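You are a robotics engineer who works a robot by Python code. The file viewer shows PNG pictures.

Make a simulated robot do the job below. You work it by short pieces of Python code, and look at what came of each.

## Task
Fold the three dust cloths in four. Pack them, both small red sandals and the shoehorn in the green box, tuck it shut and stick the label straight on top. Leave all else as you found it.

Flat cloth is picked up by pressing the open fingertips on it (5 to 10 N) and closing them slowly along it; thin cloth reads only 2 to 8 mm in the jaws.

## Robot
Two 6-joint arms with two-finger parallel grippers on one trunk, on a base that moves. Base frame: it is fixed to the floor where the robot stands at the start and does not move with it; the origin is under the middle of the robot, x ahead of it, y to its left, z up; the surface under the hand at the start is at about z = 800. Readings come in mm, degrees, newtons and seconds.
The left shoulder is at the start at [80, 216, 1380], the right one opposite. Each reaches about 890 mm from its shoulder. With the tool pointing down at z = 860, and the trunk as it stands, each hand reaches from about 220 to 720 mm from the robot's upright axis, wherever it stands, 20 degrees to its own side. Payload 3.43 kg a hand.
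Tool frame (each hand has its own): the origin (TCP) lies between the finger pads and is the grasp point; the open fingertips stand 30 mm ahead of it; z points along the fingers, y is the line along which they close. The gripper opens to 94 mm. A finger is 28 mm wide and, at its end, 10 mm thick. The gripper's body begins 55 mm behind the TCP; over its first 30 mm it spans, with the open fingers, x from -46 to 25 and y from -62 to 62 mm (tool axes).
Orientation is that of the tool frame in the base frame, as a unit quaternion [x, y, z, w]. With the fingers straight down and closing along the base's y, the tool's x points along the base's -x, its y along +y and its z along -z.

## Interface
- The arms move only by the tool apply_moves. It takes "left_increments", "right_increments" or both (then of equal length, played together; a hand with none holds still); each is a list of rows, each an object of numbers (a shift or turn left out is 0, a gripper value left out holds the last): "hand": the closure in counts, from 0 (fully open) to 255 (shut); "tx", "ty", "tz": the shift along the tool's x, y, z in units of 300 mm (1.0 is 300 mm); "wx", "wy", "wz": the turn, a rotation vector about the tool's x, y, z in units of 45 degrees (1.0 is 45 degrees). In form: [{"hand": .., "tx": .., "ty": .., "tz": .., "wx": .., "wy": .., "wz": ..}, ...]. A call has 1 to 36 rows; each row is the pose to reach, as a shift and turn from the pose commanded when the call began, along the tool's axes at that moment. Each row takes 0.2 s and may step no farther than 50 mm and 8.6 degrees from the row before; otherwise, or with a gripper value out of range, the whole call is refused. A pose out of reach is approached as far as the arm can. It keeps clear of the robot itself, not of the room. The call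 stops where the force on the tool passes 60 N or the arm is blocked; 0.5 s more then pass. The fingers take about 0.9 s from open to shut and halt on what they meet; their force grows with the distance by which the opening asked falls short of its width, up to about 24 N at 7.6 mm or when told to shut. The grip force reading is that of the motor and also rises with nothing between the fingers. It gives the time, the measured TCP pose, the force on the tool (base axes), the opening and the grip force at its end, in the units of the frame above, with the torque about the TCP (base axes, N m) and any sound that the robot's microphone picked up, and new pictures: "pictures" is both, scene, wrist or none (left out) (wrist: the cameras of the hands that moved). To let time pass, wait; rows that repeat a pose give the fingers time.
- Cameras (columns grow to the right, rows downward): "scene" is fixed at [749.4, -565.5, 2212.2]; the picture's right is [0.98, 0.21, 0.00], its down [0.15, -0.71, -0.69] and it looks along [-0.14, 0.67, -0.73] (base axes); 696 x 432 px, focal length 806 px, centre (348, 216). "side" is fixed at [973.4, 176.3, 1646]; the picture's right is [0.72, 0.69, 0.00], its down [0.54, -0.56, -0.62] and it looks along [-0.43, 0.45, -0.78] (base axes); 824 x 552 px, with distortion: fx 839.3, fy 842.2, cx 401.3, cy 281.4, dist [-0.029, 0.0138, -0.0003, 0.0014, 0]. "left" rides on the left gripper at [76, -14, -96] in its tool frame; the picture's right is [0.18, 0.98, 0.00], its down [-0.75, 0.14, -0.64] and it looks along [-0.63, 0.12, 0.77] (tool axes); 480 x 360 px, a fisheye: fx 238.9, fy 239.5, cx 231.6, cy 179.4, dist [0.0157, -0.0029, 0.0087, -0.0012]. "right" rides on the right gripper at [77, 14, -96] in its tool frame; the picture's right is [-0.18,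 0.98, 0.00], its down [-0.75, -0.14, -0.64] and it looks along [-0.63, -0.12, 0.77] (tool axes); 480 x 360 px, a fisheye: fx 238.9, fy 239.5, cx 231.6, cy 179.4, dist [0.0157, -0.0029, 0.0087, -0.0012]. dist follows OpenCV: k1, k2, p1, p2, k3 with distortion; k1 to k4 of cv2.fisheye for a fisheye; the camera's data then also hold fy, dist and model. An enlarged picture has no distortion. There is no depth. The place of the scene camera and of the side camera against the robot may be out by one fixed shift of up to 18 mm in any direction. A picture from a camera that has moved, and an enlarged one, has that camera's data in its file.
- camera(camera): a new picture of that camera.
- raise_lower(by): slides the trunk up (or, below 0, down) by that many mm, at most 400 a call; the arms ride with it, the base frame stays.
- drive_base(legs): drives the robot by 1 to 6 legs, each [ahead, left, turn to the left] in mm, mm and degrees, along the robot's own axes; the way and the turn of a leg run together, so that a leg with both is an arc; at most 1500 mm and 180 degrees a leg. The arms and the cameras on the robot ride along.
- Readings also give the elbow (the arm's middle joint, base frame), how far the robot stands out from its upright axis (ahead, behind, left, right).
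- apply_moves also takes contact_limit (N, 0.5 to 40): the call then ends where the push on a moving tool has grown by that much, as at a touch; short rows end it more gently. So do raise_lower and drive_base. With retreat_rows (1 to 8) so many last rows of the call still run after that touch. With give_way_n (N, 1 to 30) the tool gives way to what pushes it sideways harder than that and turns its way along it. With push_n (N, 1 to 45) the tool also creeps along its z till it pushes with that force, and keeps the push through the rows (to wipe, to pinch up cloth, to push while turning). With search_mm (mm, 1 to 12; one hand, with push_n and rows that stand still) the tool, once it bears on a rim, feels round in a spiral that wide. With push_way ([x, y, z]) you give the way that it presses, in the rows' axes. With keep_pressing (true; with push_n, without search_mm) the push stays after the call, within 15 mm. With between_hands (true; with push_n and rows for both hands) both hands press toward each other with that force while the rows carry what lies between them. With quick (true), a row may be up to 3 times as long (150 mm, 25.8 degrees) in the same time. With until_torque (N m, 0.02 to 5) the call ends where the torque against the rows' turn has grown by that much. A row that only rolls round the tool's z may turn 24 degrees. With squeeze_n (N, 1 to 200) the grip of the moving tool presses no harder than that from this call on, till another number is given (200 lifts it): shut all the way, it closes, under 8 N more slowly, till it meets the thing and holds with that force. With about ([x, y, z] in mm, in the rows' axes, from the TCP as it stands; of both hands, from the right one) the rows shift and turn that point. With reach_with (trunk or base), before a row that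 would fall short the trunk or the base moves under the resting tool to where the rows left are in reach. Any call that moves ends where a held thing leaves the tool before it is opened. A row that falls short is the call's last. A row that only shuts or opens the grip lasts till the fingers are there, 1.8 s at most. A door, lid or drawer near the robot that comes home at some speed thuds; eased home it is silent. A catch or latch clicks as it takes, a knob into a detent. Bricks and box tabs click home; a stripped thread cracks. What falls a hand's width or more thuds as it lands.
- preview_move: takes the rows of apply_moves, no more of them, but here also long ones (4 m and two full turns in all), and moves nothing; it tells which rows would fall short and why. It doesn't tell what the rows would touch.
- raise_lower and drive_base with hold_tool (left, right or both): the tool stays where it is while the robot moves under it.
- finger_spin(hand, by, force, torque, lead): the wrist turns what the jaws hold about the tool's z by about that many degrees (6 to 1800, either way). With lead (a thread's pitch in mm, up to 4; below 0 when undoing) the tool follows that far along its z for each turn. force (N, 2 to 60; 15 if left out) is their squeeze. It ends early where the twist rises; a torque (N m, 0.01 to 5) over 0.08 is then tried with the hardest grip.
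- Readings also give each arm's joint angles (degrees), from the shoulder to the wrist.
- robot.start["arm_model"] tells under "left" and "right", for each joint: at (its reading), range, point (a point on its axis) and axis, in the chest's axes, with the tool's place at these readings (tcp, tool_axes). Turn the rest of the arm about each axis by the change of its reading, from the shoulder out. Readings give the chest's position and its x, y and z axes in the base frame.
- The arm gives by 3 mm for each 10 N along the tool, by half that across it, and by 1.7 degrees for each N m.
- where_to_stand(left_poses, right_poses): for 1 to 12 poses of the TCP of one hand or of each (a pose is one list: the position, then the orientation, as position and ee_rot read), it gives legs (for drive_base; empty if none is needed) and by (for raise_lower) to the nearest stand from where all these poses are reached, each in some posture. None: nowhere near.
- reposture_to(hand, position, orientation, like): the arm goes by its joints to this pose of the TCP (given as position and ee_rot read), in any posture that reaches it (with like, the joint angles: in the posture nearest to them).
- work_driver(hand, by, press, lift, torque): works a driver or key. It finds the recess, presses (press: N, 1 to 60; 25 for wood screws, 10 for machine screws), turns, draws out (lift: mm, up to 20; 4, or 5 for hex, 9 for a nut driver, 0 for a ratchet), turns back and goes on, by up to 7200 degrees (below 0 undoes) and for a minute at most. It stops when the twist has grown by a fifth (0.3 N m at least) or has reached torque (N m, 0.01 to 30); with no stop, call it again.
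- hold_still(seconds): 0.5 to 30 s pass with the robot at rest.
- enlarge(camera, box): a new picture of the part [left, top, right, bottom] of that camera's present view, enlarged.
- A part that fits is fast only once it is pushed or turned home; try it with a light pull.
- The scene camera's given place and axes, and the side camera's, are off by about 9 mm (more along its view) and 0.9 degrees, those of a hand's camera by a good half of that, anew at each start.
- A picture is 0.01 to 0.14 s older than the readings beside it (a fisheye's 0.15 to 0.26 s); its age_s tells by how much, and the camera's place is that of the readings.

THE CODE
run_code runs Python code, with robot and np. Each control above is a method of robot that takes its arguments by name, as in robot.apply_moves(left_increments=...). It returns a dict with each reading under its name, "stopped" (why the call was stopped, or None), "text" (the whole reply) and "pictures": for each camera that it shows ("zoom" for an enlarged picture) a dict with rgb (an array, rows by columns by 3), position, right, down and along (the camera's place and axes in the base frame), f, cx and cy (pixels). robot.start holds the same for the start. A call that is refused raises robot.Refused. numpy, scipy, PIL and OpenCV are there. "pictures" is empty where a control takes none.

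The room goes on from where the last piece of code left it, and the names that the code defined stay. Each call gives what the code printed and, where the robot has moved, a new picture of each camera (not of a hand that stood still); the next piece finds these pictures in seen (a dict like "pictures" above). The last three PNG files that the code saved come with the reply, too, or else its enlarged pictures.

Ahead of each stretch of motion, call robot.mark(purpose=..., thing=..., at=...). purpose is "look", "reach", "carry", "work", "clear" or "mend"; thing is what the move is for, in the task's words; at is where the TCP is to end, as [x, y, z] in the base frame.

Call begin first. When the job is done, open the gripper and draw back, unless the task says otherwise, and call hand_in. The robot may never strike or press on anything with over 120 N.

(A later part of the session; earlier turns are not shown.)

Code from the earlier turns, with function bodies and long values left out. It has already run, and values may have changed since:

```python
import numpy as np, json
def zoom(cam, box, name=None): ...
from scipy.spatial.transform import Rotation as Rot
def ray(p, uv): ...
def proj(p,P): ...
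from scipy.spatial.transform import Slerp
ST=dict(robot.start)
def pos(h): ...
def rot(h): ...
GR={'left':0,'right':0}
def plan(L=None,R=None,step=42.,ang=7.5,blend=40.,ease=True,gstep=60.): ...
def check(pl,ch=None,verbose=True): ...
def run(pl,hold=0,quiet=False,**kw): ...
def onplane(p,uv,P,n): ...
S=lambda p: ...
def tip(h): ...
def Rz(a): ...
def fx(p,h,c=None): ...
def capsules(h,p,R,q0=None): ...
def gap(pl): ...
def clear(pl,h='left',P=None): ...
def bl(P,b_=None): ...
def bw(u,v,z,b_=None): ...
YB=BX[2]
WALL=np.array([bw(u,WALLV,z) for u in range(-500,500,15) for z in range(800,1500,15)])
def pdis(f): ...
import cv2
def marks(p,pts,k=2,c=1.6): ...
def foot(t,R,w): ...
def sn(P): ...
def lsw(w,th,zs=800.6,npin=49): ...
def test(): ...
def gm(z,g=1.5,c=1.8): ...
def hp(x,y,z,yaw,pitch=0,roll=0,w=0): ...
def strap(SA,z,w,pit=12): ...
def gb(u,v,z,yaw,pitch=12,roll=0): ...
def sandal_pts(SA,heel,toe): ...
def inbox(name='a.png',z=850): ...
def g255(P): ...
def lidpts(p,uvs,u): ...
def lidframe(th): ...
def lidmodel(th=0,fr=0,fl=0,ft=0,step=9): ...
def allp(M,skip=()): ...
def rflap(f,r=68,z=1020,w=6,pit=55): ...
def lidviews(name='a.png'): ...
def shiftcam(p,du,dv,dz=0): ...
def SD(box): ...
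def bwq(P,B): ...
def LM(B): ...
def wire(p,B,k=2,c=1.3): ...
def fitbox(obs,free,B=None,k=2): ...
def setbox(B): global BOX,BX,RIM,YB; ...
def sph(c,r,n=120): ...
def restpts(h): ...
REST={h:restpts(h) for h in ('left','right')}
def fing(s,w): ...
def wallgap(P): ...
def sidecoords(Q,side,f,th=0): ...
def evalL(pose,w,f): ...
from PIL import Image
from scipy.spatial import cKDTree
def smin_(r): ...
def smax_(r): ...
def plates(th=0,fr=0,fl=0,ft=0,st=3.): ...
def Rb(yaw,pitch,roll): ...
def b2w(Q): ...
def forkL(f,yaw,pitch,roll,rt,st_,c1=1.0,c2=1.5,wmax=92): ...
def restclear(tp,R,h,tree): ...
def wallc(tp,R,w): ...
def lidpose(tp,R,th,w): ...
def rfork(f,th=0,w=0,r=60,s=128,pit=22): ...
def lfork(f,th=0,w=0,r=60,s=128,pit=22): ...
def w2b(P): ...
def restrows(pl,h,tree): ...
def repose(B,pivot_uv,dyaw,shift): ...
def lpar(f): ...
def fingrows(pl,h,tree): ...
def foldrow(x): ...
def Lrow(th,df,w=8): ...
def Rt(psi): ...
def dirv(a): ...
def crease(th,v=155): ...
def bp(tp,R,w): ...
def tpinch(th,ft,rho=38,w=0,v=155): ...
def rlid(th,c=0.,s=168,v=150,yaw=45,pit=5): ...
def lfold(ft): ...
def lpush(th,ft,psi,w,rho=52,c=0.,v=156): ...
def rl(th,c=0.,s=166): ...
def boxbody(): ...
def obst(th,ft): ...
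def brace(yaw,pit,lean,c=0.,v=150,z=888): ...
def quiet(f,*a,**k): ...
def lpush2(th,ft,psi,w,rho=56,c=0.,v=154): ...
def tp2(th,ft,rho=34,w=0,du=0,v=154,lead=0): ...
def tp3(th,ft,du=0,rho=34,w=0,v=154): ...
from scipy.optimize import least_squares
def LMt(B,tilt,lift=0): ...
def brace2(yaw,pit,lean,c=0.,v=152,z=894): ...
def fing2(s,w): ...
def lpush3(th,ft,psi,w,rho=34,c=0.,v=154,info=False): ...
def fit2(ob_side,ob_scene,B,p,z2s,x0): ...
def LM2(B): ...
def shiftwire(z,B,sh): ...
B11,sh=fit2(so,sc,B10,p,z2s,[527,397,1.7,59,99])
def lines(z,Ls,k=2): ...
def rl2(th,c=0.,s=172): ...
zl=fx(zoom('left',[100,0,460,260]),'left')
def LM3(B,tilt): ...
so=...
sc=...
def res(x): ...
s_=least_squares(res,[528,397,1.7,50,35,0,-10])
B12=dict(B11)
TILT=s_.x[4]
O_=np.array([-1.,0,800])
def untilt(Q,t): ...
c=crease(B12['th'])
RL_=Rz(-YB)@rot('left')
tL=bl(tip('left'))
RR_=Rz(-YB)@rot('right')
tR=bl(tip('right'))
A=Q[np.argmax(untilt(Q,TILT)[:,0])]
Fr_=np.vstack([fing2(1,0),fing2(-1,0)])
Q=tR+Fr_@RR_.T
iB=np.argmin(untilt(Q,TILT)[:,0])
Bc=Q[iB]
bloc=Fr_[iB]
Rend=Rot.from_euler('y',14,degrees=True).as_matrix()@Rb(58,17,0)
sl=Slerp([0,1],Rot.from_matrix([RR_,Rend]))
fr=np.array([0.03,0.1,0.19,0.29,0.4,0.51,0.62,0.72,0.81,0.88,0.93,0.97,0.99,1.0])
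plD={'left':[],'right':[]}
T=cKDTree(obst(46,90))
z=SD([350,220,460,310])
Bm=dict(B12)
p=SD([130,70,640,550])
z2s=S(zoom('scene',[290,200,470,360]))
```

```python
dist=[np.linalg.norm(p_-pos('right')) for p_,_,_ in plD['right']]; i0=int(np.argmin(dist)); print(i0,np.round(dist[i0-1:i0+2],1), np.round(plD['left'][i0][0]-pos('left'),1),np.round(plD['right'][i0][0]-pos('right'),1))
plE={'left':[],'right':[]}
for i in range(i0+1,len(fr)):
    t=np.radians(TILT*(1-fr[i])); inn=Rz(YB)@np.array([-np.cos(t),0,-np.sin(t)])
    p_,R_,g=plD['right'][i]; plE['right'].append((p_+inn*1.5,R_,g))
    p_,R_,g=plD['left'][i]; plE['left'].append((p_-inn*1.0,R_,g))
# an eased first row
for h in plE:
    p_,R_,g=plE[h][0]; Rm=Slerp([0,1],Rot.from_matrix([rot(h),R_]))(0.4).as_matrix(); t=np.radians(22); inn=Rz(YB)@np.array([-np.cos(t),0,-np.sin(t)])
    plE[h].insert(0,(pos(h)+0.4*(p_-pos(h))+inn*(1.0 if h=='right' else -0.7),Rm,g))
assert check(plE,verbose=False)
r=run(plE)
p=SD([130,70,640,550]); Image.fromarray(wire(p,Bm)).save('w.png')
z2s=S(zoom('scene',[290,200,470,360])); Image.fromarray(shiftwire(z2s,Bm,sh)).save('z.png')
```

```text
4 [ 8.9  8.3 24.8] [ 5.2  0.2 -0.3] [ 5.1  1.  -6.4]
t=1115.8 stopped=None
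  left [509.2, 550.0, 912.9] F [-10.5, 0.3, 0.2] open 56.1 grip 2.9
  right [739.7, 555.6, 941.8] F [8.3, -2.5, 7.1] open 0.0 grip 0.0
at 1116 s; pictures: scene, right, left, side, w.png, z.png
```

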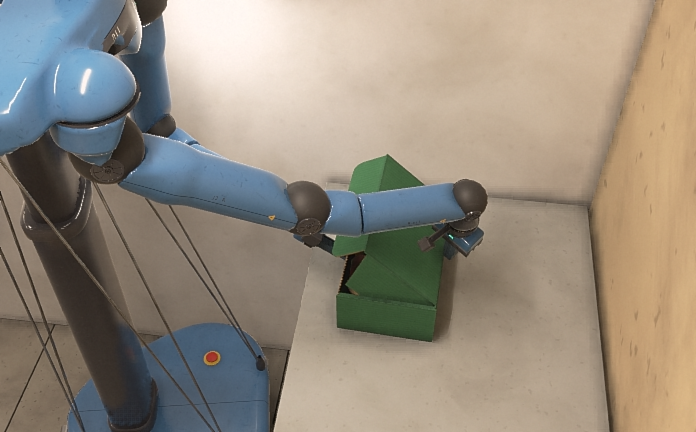

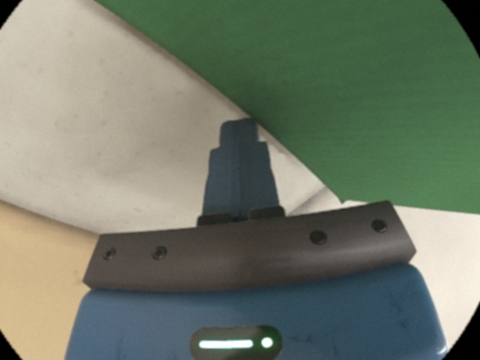

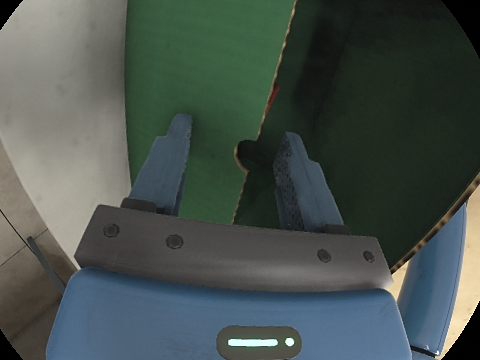

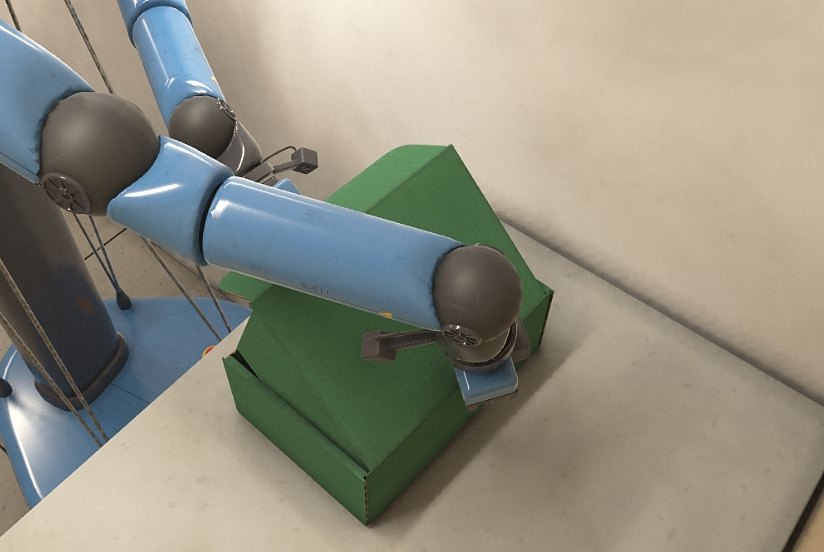

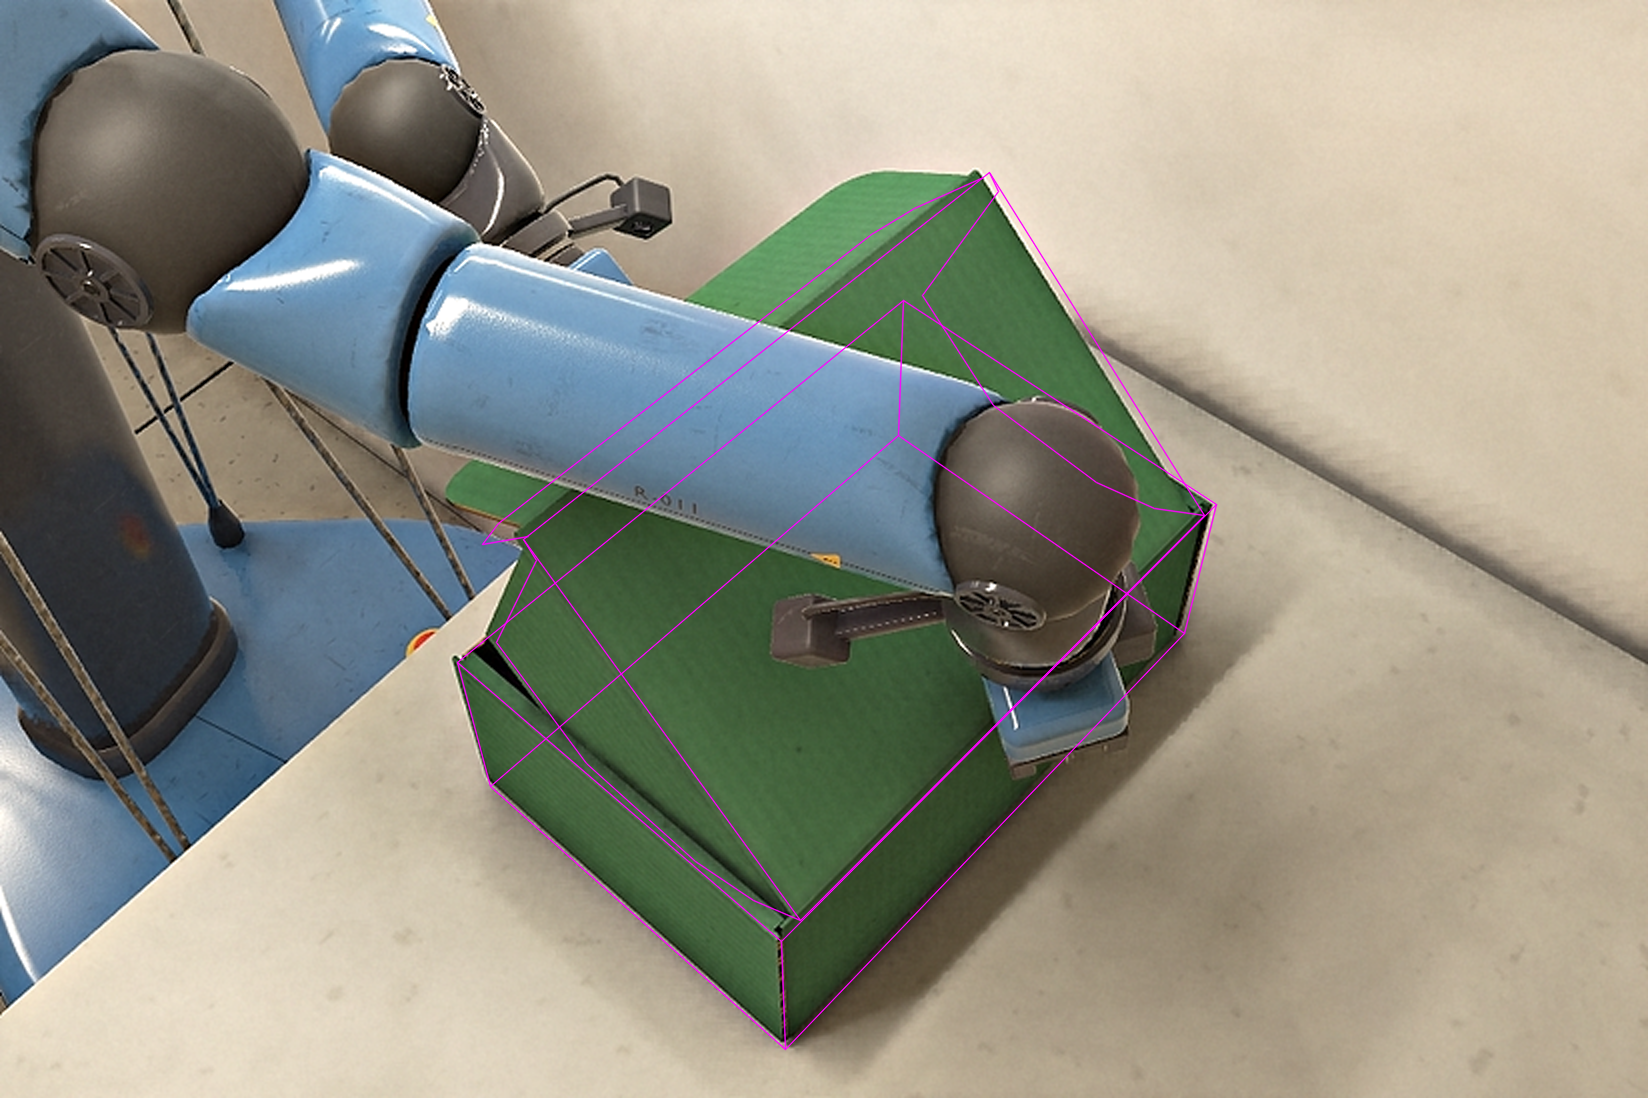

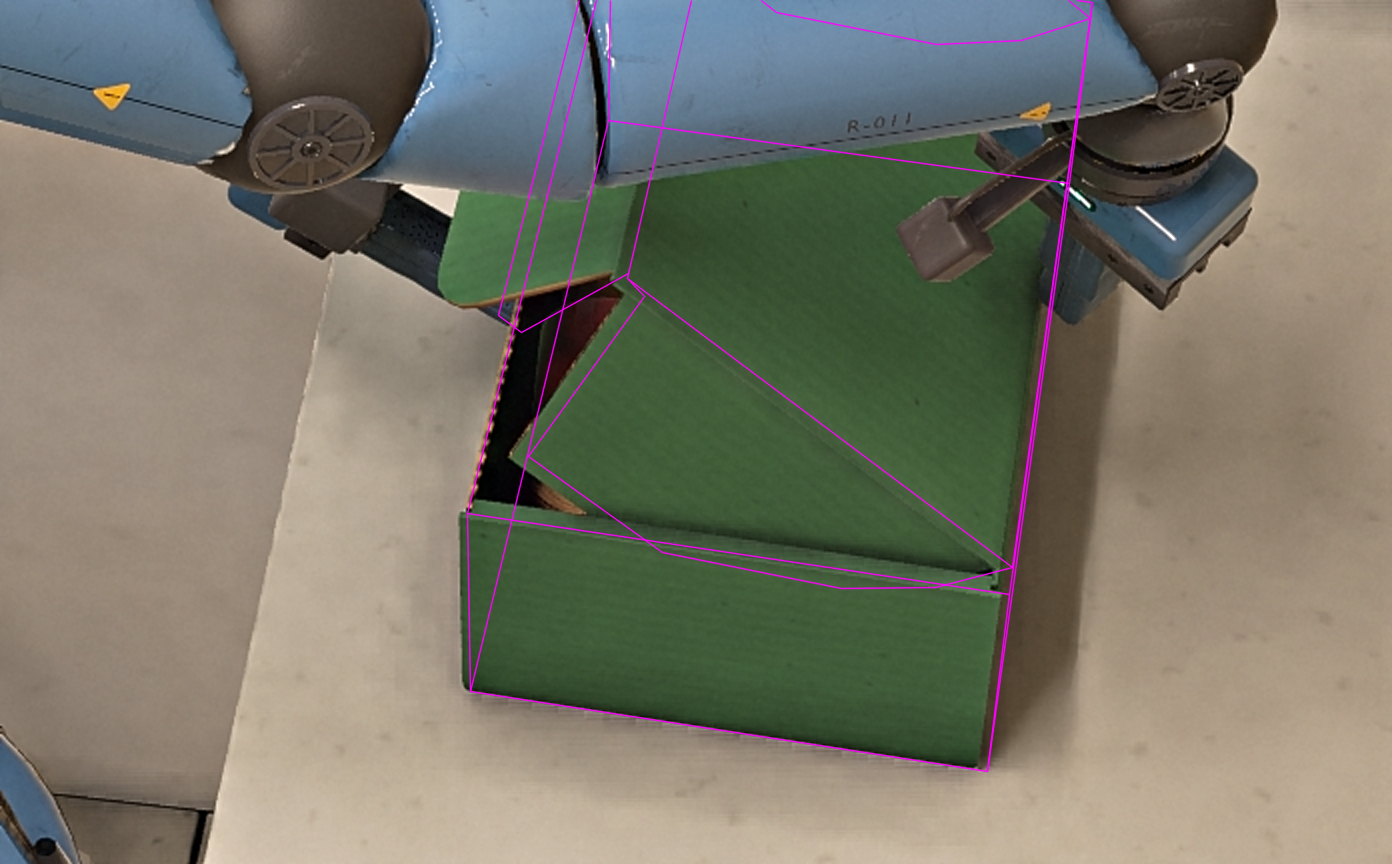

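```python
so=[('brb',(784,1042)),('blb',(1178,634)),('blt',(1210,508)),('brt',(778,935)),('frb',(489,783)),('frt',(452,659)),('Rc',(517,537)),('Lc',(977,172)),('TRs',(455,506))]
sc=[('frb',(465,689)),('brb',(980,767)),('frt',(461,513)),('brt',(1001,594)),('Rc',(611,281)),('TRm',(447,301))]
B13,sh=fit2(so,sc,B12,p,z2s,[524,399,1.2,47,70]); setbox(B13)
z=S(zoom('scene',[328,250,378,305])); im=z['rgb'].astype(float)/255; im=(np.clip(im*1.8,0,1)**0.55*255).astype(np.uint8)
im=np.ascontiguousarray(cv2.resize(im,None,fx=2,fy=2,interpolation=cv2.INTER_CUBIC))
k=z['f']/z2s['f']
for (u,zz),col in [((2.3,880),(255,0,255)),((2.3,850),(255,255,0)),((2.3,803),(0,255,255)),((30,880),(255,255,255))]:
    a=proj(z,bw(u,20,zz))*2+sh*k; b=proj(z,bw(u,280,zz))*2+sh*k
    cv2.line(im,tuple(int(x) for x in a),tuple(int(x) for x in b),col,1,cv2.LINE_AA)
Image.fromarray(im).save('z.png')
for h in ('left','right'): print(h,bl(tip(h)))
```

```text
[523.4 400.    1.   48.6  72.7  -4.9 -15.6] [5.5 4.4 6.8 3.8 1.7 3.2 5.9 6.3 6.4 1.5 3.1 0.7 1.9 5.2 2.3]
left [ 13.61 150.41 896.61]
right [216.79 159.26 912.81]
at 1116 s; pictures: z.png
```

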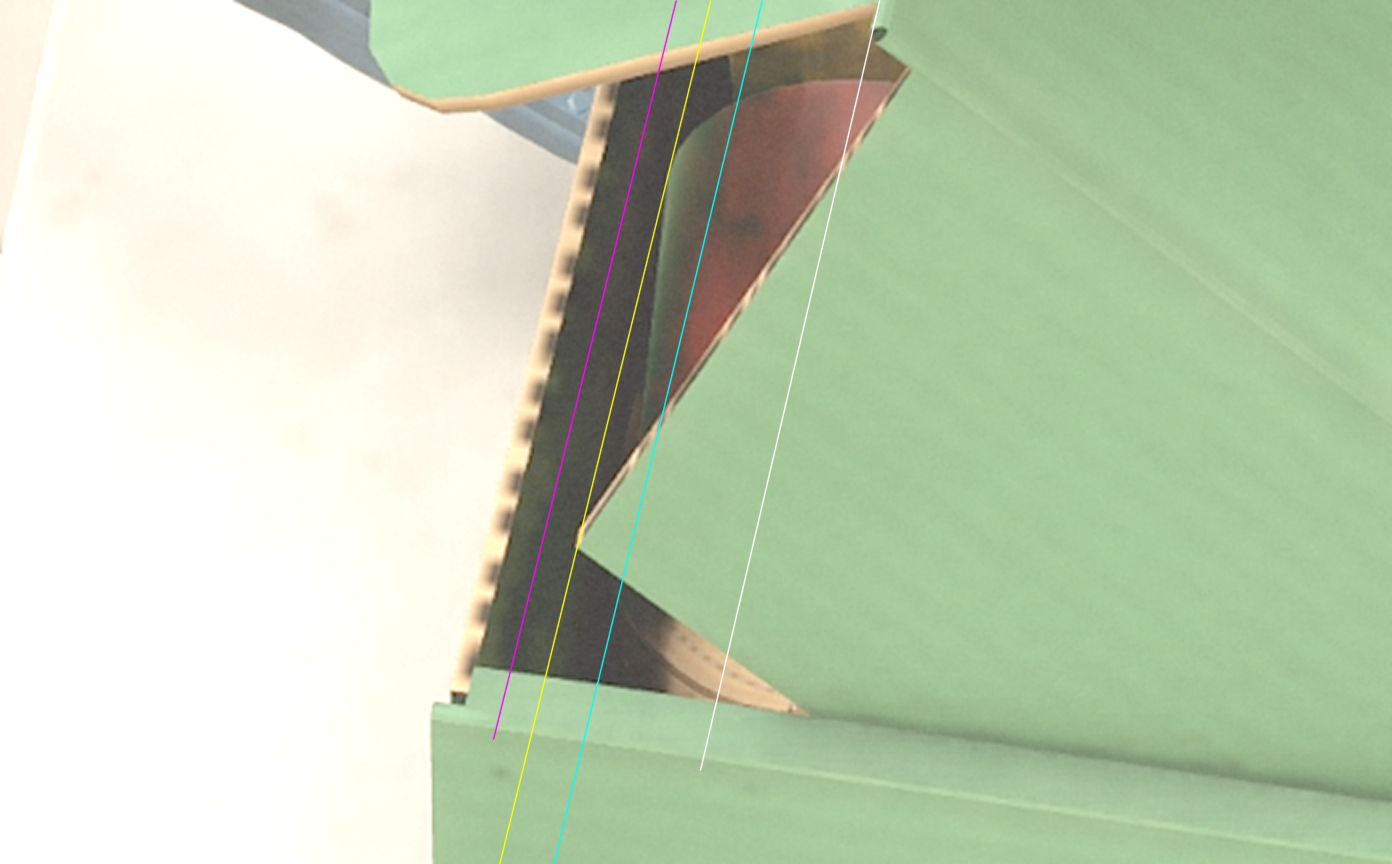

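```python
import glob,os
print(sorted(glob.glob('*.png'),key=os.path.getmtime)[-40:])
pdis(ray); pdis(onplane)
setbox(B12)
def inbox_pt(pic,uv,zb,tilt):
    o=np.array(pic['position']); d=np.array(pic['along'])+np.array(pic['right'])*(uv[0]-pic['cx'])/pic['f']+np.array(pic['down'])*(uv[1]-pic['cy'])/pic['f']
    a=untilt(w2b(o),tilt)[0]; b=untilt(w2b(o+d*100),tilt)[0]; t=(zb-a[2])/(b[2]-a[2]); return (a+t*(b-a)).round()
for nm,uv,zb in (('horn tip',(479,482),852),('horn at rim a',(276,479),852),('horn at rim b',(263,562),852),('rear heel',(412,404),840),('rear heel back side',(446,435),840),('rear heel front side',(370,450),840),('front heel back side',(302,430),840),('rear strap top',(420,612),878),('front strap top',(292,612),878),('teal edge',(350,404),815)):
    print(nm,inbox_pt(zl,np.array(uv)/2,zb,TILT))
setbox(B13)
```

```text
['z3.png', 'l.png', 'r.png', 'z1.png', 't.png', 't1.png', 't2.png', 's.png', 'b.png', 'c.png', 'a.png', 'side.png', 'scene.png', 'hands.png', 'z2.png', 'w.png', 'z.png']
ray (p, uv)
uv unpack_sequence:2 =>u, v;
 p 'f' binary_subscr =>fx, p;
 .get 'fy' fx call2 =>fy, p;
 'cx' binary_subscr =>cx, p;
 'cy' binary_subscr =>cy;
 p .get 'model' call1 =>model;
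 np .array fx 0 cx build_list:3 0 fy, cy build_list:3 build_list:0 (0, 0, 1.0) list_extend:1 build_list:3 call1 =>K;
 model 'fisheye' compare_op:bool(==) extended_arg:1 pop_jump_if_false:to L5 u, cx <-> fx </> =>xd, v;
 cy <-> fy </> =>yd;
 np .hypot xd, yd call2 =>td, p;
 'dist' binary_subscr =>k, td;
 =>t;
 range 20 call1 get_iter for_iter:to L2 =>_;
 t 1 k 0 binary_subscr t 2 <**> <*> <+> k 1 binary_subscr t 4 <**> <*> <+> k 2 binary_subscr t 6 <**> <*> <+> k 3 binary_subscr t 8 <**> <*> <+> <*> td <-> =>f;
 1 3 k 0 binary_subscr <*> t 2 <**> <*> <+> 5 k 1 binary_subscr <*> t 4 <**> <*> <+> 7 k 2 binary_subscr <*> t 6 <**> <*> <+> 9 k 3 binary_subscr <*> t 8 <**> <*> <+> =>df;
 t f df </> <-=> =>t;
 jump_backward:to L1 end_for pop_top td 1e-09 compare_op:bool(>) pop_jump_if_false:to L3 np .sin t call1 td </> jump_forward:to L4 1 =>s;
 np .array xd s <*> yd s <*> np .cos t call1 build_list:3 call1 =>d;
 jump_forward:to L7 model 'radial' compare_op:bool(==) pop_jump_if_false:to L6 cv2 .undistortPoints np .array u, v build_list:2 build_list:1 build_list:1 float call2 K np .array p 'dist' binary_subscr float call2 call3 (0, 0) binary_subscr =>q;
 np .array q 0 binary_subscr q 1 binary_subscr 1.0 build_list:3 call1 =>d;
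 jump_forward:to L7 np .array u, cx <-> fx </> v, cy <-> fy </> 1.0 build_list:3 call1 =>d;
 d 0 binary_subscr np .array p 'right' binary_subscr call1 <*> d 1 binary_subscr np .array p 'down' binary_subscr call1 <*> <+> d 2 binary_subscr np .array p 'along' binary_subscr call1 <*> <+> =>D;
 np .array p 'position' binary_subscr float call2 D np .linalg .norm D call1 </> build_tuple:2 return_value

onplane (p, uv, P, n)
ray p, uv call2 unpack_sequence:2 =>o, d;
 o, d P, o <-> n <@> <*> d, n <@> </> <+> return_value

horn tip [150. 229. 852.]
horn at rim a [ 34. 215. 852.]
horn at rim b [ 35. 182. 852.]
rear heel [ 99. 250. 840.]
rear heel back side [126. 243. 840.]
rear heel front side [ 84. 231. 840.]
front heel back side [ 47. 232. 840.]
rear strap top [123. 169. 878.]
front strap top [ 41. 169. 878.]
teal edge [ 84. 246. 815.]
at 1116 s; pictures: none, as the robot has not moved
```

```python
def hook(th,ft,psi=72,v=262,beyond=35,c=0):
    E=crease(th,v)+76*dirv(th+ft); R=Rt(psi); return bp(E+beyond*R[:,2]-(19.5+c)*R[:,1],R,0)
tL=bl(tip('left')); RL_=Rz(-YB)@rot('left'); tR=bl(tip('right')); RR_=Rz(-YB)@rot('right')
stageR=bp([-25,45,985],Rb(20,25,0),50)
# stretch 1: both ease straight off the box
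pl_a=plan(L=[bp(tL+[-7,0,0.5],RL_,56),bp(tL+[-26,0,6],RL_,56)],R=[bp(tR+[5,0,2.5],RR_,0),bp(tR+[15,-6,6],RR_,0)],step=9,blend=3)
check(pl_a)
Lw=[bp(tL+[-30,25,48],Rt(62),30),bp([-12,235,958],Rt(69),0),hook(48.6,72.7,c=6)]
Rw=[bp([215,-5,945],Rb(48,15,0),0),bp([110,-85,965],Rb(35,20,0),20),stageR]
def plan_from(starts,**kw):
    old={k:ST[k] for k in ST if k.endswith('_position') or k.endswith('_ee_rot')}; oG=dict(GR)
    try:
        for h,(p_,R_,g) in starts.items(): ST[h+'_position']=list(p_); ST[h+'_ee_rot']=list(Rot.from_matrix(R_).as_quat()); GR[h]=g
        return plan(**kw)
    finally:
        ST.update(old); GR.update(oG)
pl_b=plan_from({h:pl_a[h][-1] for h in pl_a},L=Lw,R=Rw,step=40,blend=40)
full={h:pl_a[h]+pl_b[h] for h in pl_a}
check(full); gap(full); clear(full,'left',WALL)
O=obst(48.6,72.7); T=cKDTree(O)
for h in full: print(h,restrows(full,h,T),fingrows(full,h,T),sep='\n')
clear(full,'right',b2w(O[O[:,2]>950]))
def blocked(h,ps,tgts,cam=np.array([749.4,-565.5,2212.2])):
    C=capsules(h,ps[0],ps[1]); out=[]
    for t in tgts:
        P=np.linspace(bw(*t),cam,300); m=1e9
        for a,b,r_ in C:
            s=np.clip((P-a)@(b-a)/((b-a)@(b-a)),0,1); m=min(m,np.linalg.norm(P-a-s[:,None]*(b-a),axis=1).min()-r_)
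        out.append(round(m))
    return out
print(blocked('right',stageR,[(10,100,850),(10,150,850),(10,200,850),(10,240,850)]))
```

```text
left 4 rows; worst ik err 0.0 
   qmin [-41.96 -16.57   0.   106.68 -33.44 -45.04 -51.13] qmax [-39.87 -13.47   0.   110.24 -31.77 -43.53 -48.97] 
   qend [-41.96 -16.57   0.   110.24 -33.44 -45.04 -48.97]
right 4 rows; worst ik err 0.0 
   qmin [ -9.7   50.18   0.    29.85  14.83 -83.99 -34.77] qmax [ -8.75  53.49   0.    35.61  14.94 -81.87 -33.22] 
   qend [ -8.75  53.49   0.    29.85  14.94 -81.87 -34.77]
left 17 rows; worst ik err 0.0 
   qmin [-41.96 -23.72   0.   106.68 -33.44 -45.04 -88.61] qmax [-15.23 -13.47   0.   118.04  -1.32 -23.07 -48.97] 
   qend [-15.23 -21.26   0.   116.25  -1.32 -23.07 -88.61]
right 17 rows; worst ik err 0.0 
   qmin [ -23.88   -8.23    0.     29.85   -7.89 -104.12  -34.77] qmax [  8.86  53.49   0.   134.31  14.94 -81.87  15.28] 
   qend [ -23.88   -8.23    0.    134.31   -7.89 -102.2    15.28]
least gap between arms 116 (parts 3,4) at row 16
left arm to obstacle: 65 (part 0, row 7)
left
[19. 26. 33. 38. 39. 43. 49. 54. 60. 64. 65. 65. 62. 59. 56. 52. 50.]
[ 6. 14. 13. 13. 17. 25. 24. 24. 24. 24. 24. 23. 19. 15. 11.  7.  5.]
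right
[39. 44. 48. 50. 48. 45. 41. 37. 31. 34. 39. 34. 20. 28. 39. 53. 61.]
[ 0.  5. 10. 12. 12. 13. 14. 15. 24. 32. 49. 53. 27.  1. -1.  2. -1.]
right arm to obstacle: -11 (part 7, row 15)
[53, 41, 47, 57]
at 1116 s; pictures: none, as the robot has not moved
```

```python
stageR=bp([-50,-45,975],Rb(25,25,0),50)
Rw=[bp([232,-15,940],Rb(48,15,0),0),bp([130,-95,960],Rb(38,20,0),20),stageR]
pl_b=plan_from({h:pl_a[h][-1] for h in pl_a},L=Lw,R=Rw,step=42,blend=40)
full={h:pl_a[h]+pl_b[h] for h in pl_a}
ok=check(full); g_=gap(full); c_=clear(full,'left',WALL)
a_=restrows(full,'right',T); b_=fingrows(full,'right',T); print(a_,b_); d_=clear({'right':full['right'][4:]},'right',b2w(O[O[:,2]>950]))
print(blocked('right',stageR,[(10,100,850),(10,150,850),(10,200,850),(10,240,850)]))
if ok and g_>20 and c_>20 and a_.min()>18 and b_[3:].min()>=10 and d_>10:
    robot.mark(purpose='mend',thing='lid of the green box, to be lifted over the slid contents',at=[float(x) for x in full['left'][-1][0]])
    r=run(full)
    p=SD([130,70,640,550]); Image.fromarray(wire(p,B13)).save('w.png')
    z2s=S(zoom('scene',[290,200,470,360])); Image.fromarray(shiftwire(z2s,B13,sh)).save('z.png')
```

```text
left 17 rows; worst ik err 0.0 
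   qmin [-41.96 -23.74   0.   106.68 -33.44 -45.04 -88.61] qmax [-15.23 -13.47   0.   118.04  -1.32 -23.07 -48.97] 
   qend [-15.23 -21.26   0.   116.25  -1.32 -23.07 -88.61]
right 17 rows; worst ik err 0.0 
   qmin [  -9.7   -20.81    0.     29.85    2.24 -103.63  -35.02] qmax [ 12.22  53.49   0.   142.46  14.94 -81.87  -4.49] 
   qend [ -5.06 -20.81   0.   142.46   2.24 -96.82  -4.49]
least gap between arms 166 (parts 3,0) at row 5
left arm to obstacle: 65 (part 0, row 7)
[39. 44. 48. 50. 49. 48. 46. 44. 43. 48. 54. 52. 37. 41. 56. 74. 84.] [ 0.  5. 10. 12. 13. 15. 18. 21. 33. 44. 60. 70. 62. 48. 38. 41. 52.]
right arm to obstacle: 43 (part 4, row 5)
[72, 82, 94, 107]
t=1119.7 stopped=None
  left [507.0, 662.2, 981.2] F [-1.5, 0.9, 1.0] open 0.0 grip 18.3
  right [461.5, 347.7, 1001.8] F [1.8, -1.8, 1.8] open 50.1 grip 0.1
at 1120 s; pictures: scene, right, left, side, w.png, z.png
```

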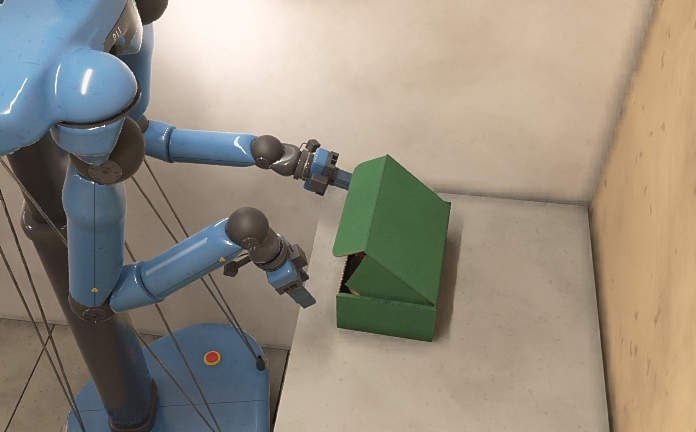

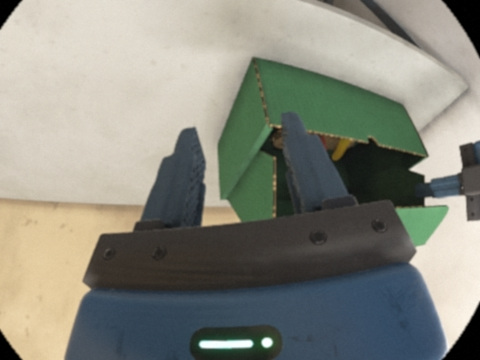

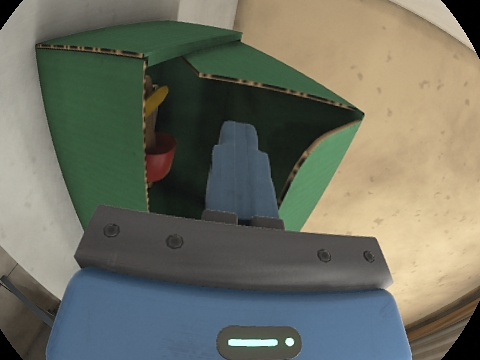

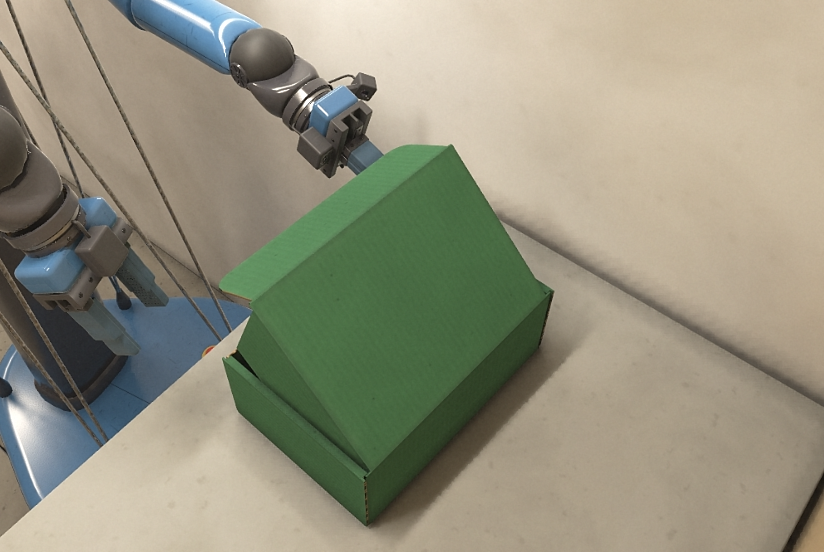

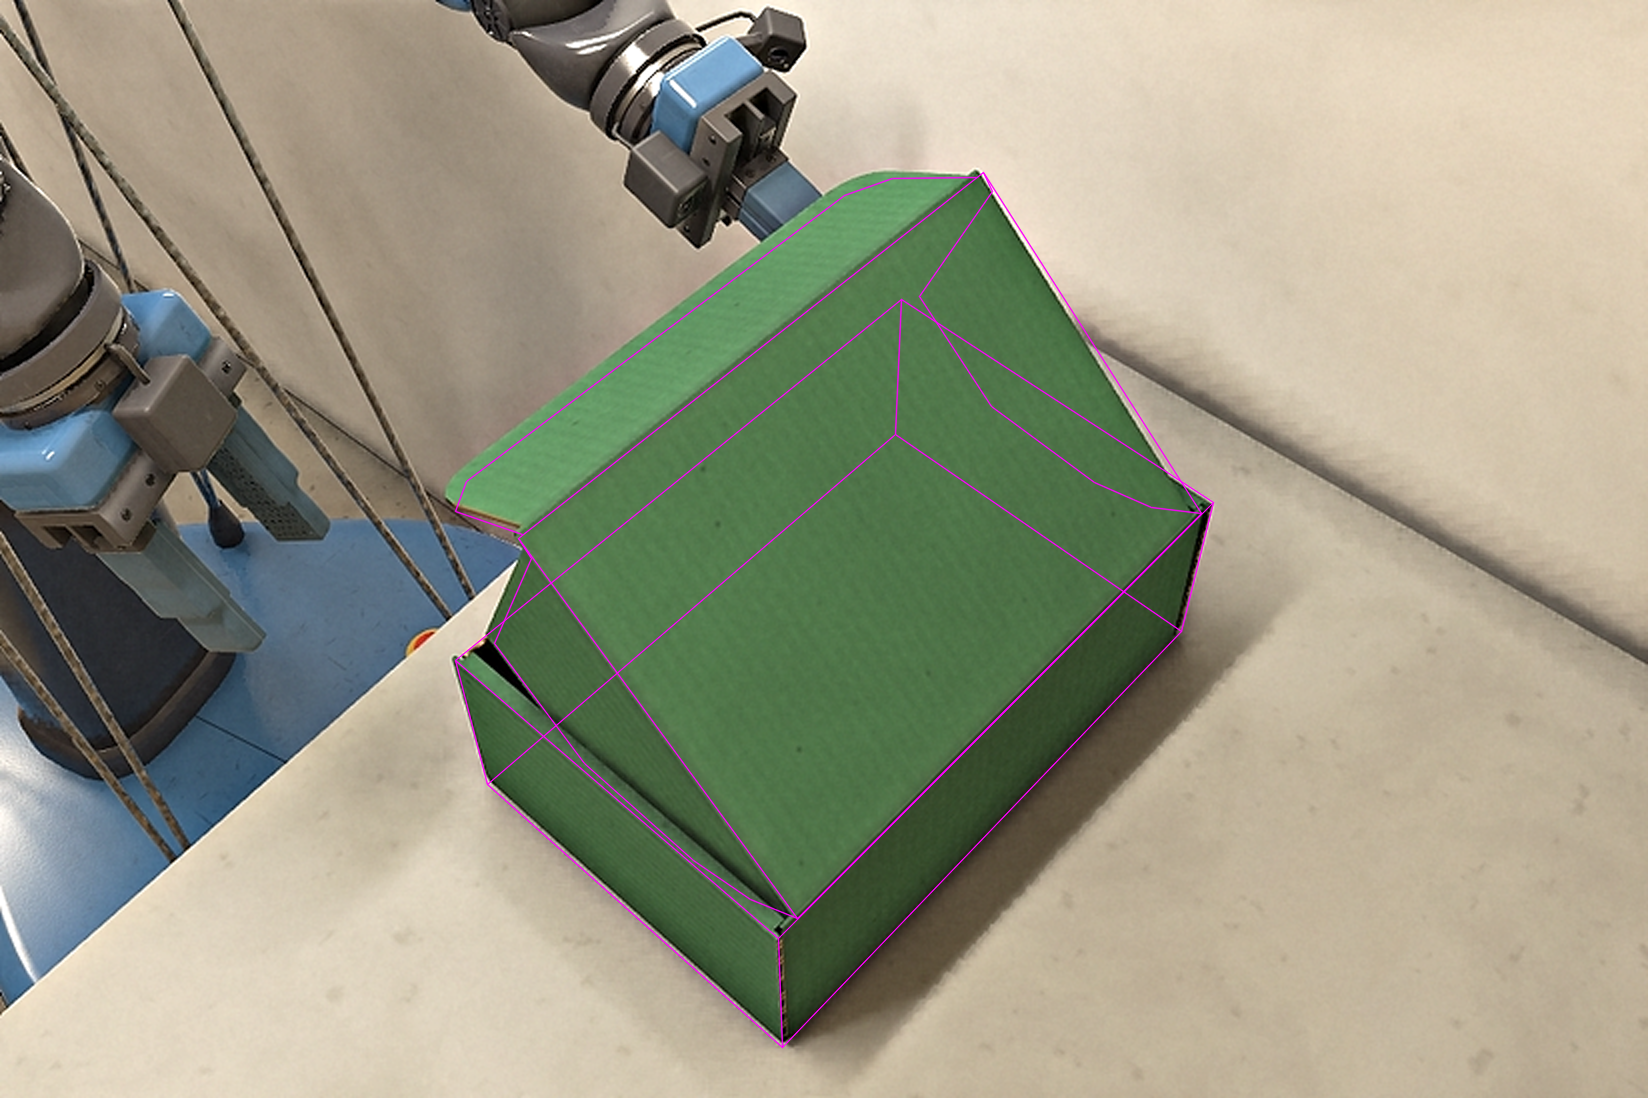

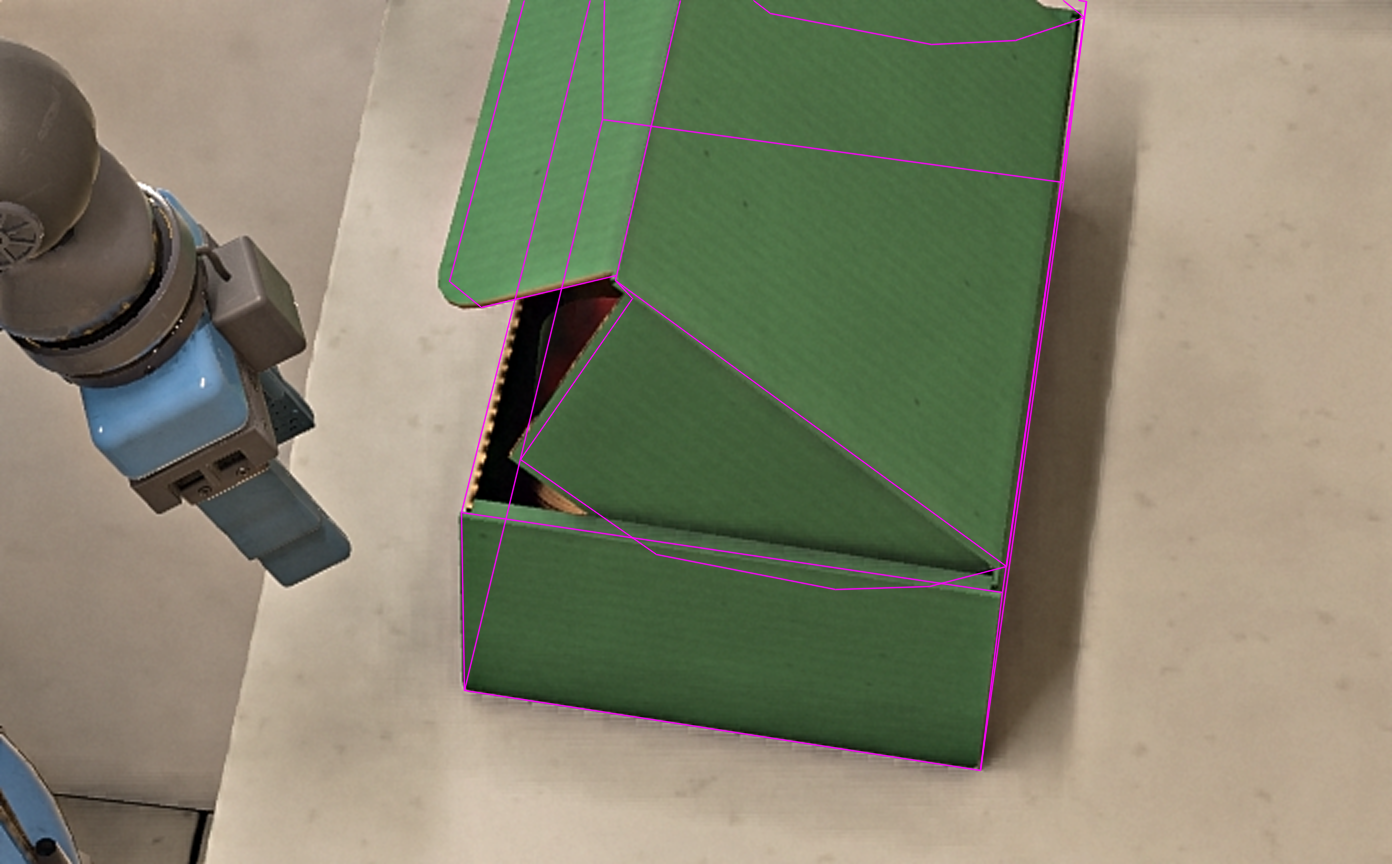

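```python
plH=plan(L=[hook(46,66),hook(38,60),hook(30,57)],step=20,blend=20)
ok=check(plH); c_=clear(plH,'left',WALL); g_=gap(plH)
if ok and c_>20 and g_>20:
    r=run(plH)
    Bm=dict(B13); Bm.update(th=30,ft=57)
    p=SD([130,70,640,550]); Image.fromarray(wire(p,Bm)).save('w.png')
    def bright(z,g=0.55,k=1.6):
        im=z['rgb'].astype(float)/255; im=(np.clip(im*k,0,1)**g*255).astype(np.uint8); return np.ascontiguousarray(cv2.resize(im,None,fx=2,fy=2,interpolation=cv2.INTER_CUBIC))
    zs=S(zoom('scene',[322,215,412,305])); Image.fromarray(bright(zs)).save('z.png')
    zl=fx(zoom('left',[60,30,230,230]),'left'); zr=fx(zoom('right',[260,90,420,230]),'right'); Image.fromarray(np.hstack([bright(zl),bright(zr)])).save('z2.png')
```

```text
left 7 rows; worst ik err 0.0 
   qmin [-15.22 -21.06   0.   117.38  -1.23 -41.33 -89.34] qmax [-15.16 -12.77   0.   126.1   -0.68 -23.77 -88.58] 
   qend [-15.16 -12.77   0.   126.1   -0.68 -41.33 -89.34]
left arm to obstacle: 73 (part 6, row 0)
least gap between arms 205 (parts 5,4) at row 2
t=1121.5 stopped=None
  left [544.2, 662.4, 1071.2] F [0.2, 0.9, -0.5] open 0.0 grip 18.6
  right [461.8, 347.8, 1001.7] F [1.3, -2.9, 2.8] open 50.1 grip 0.1
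at 1121 s; pictures: scene, left, side, w.png, z.png, z2.png
```

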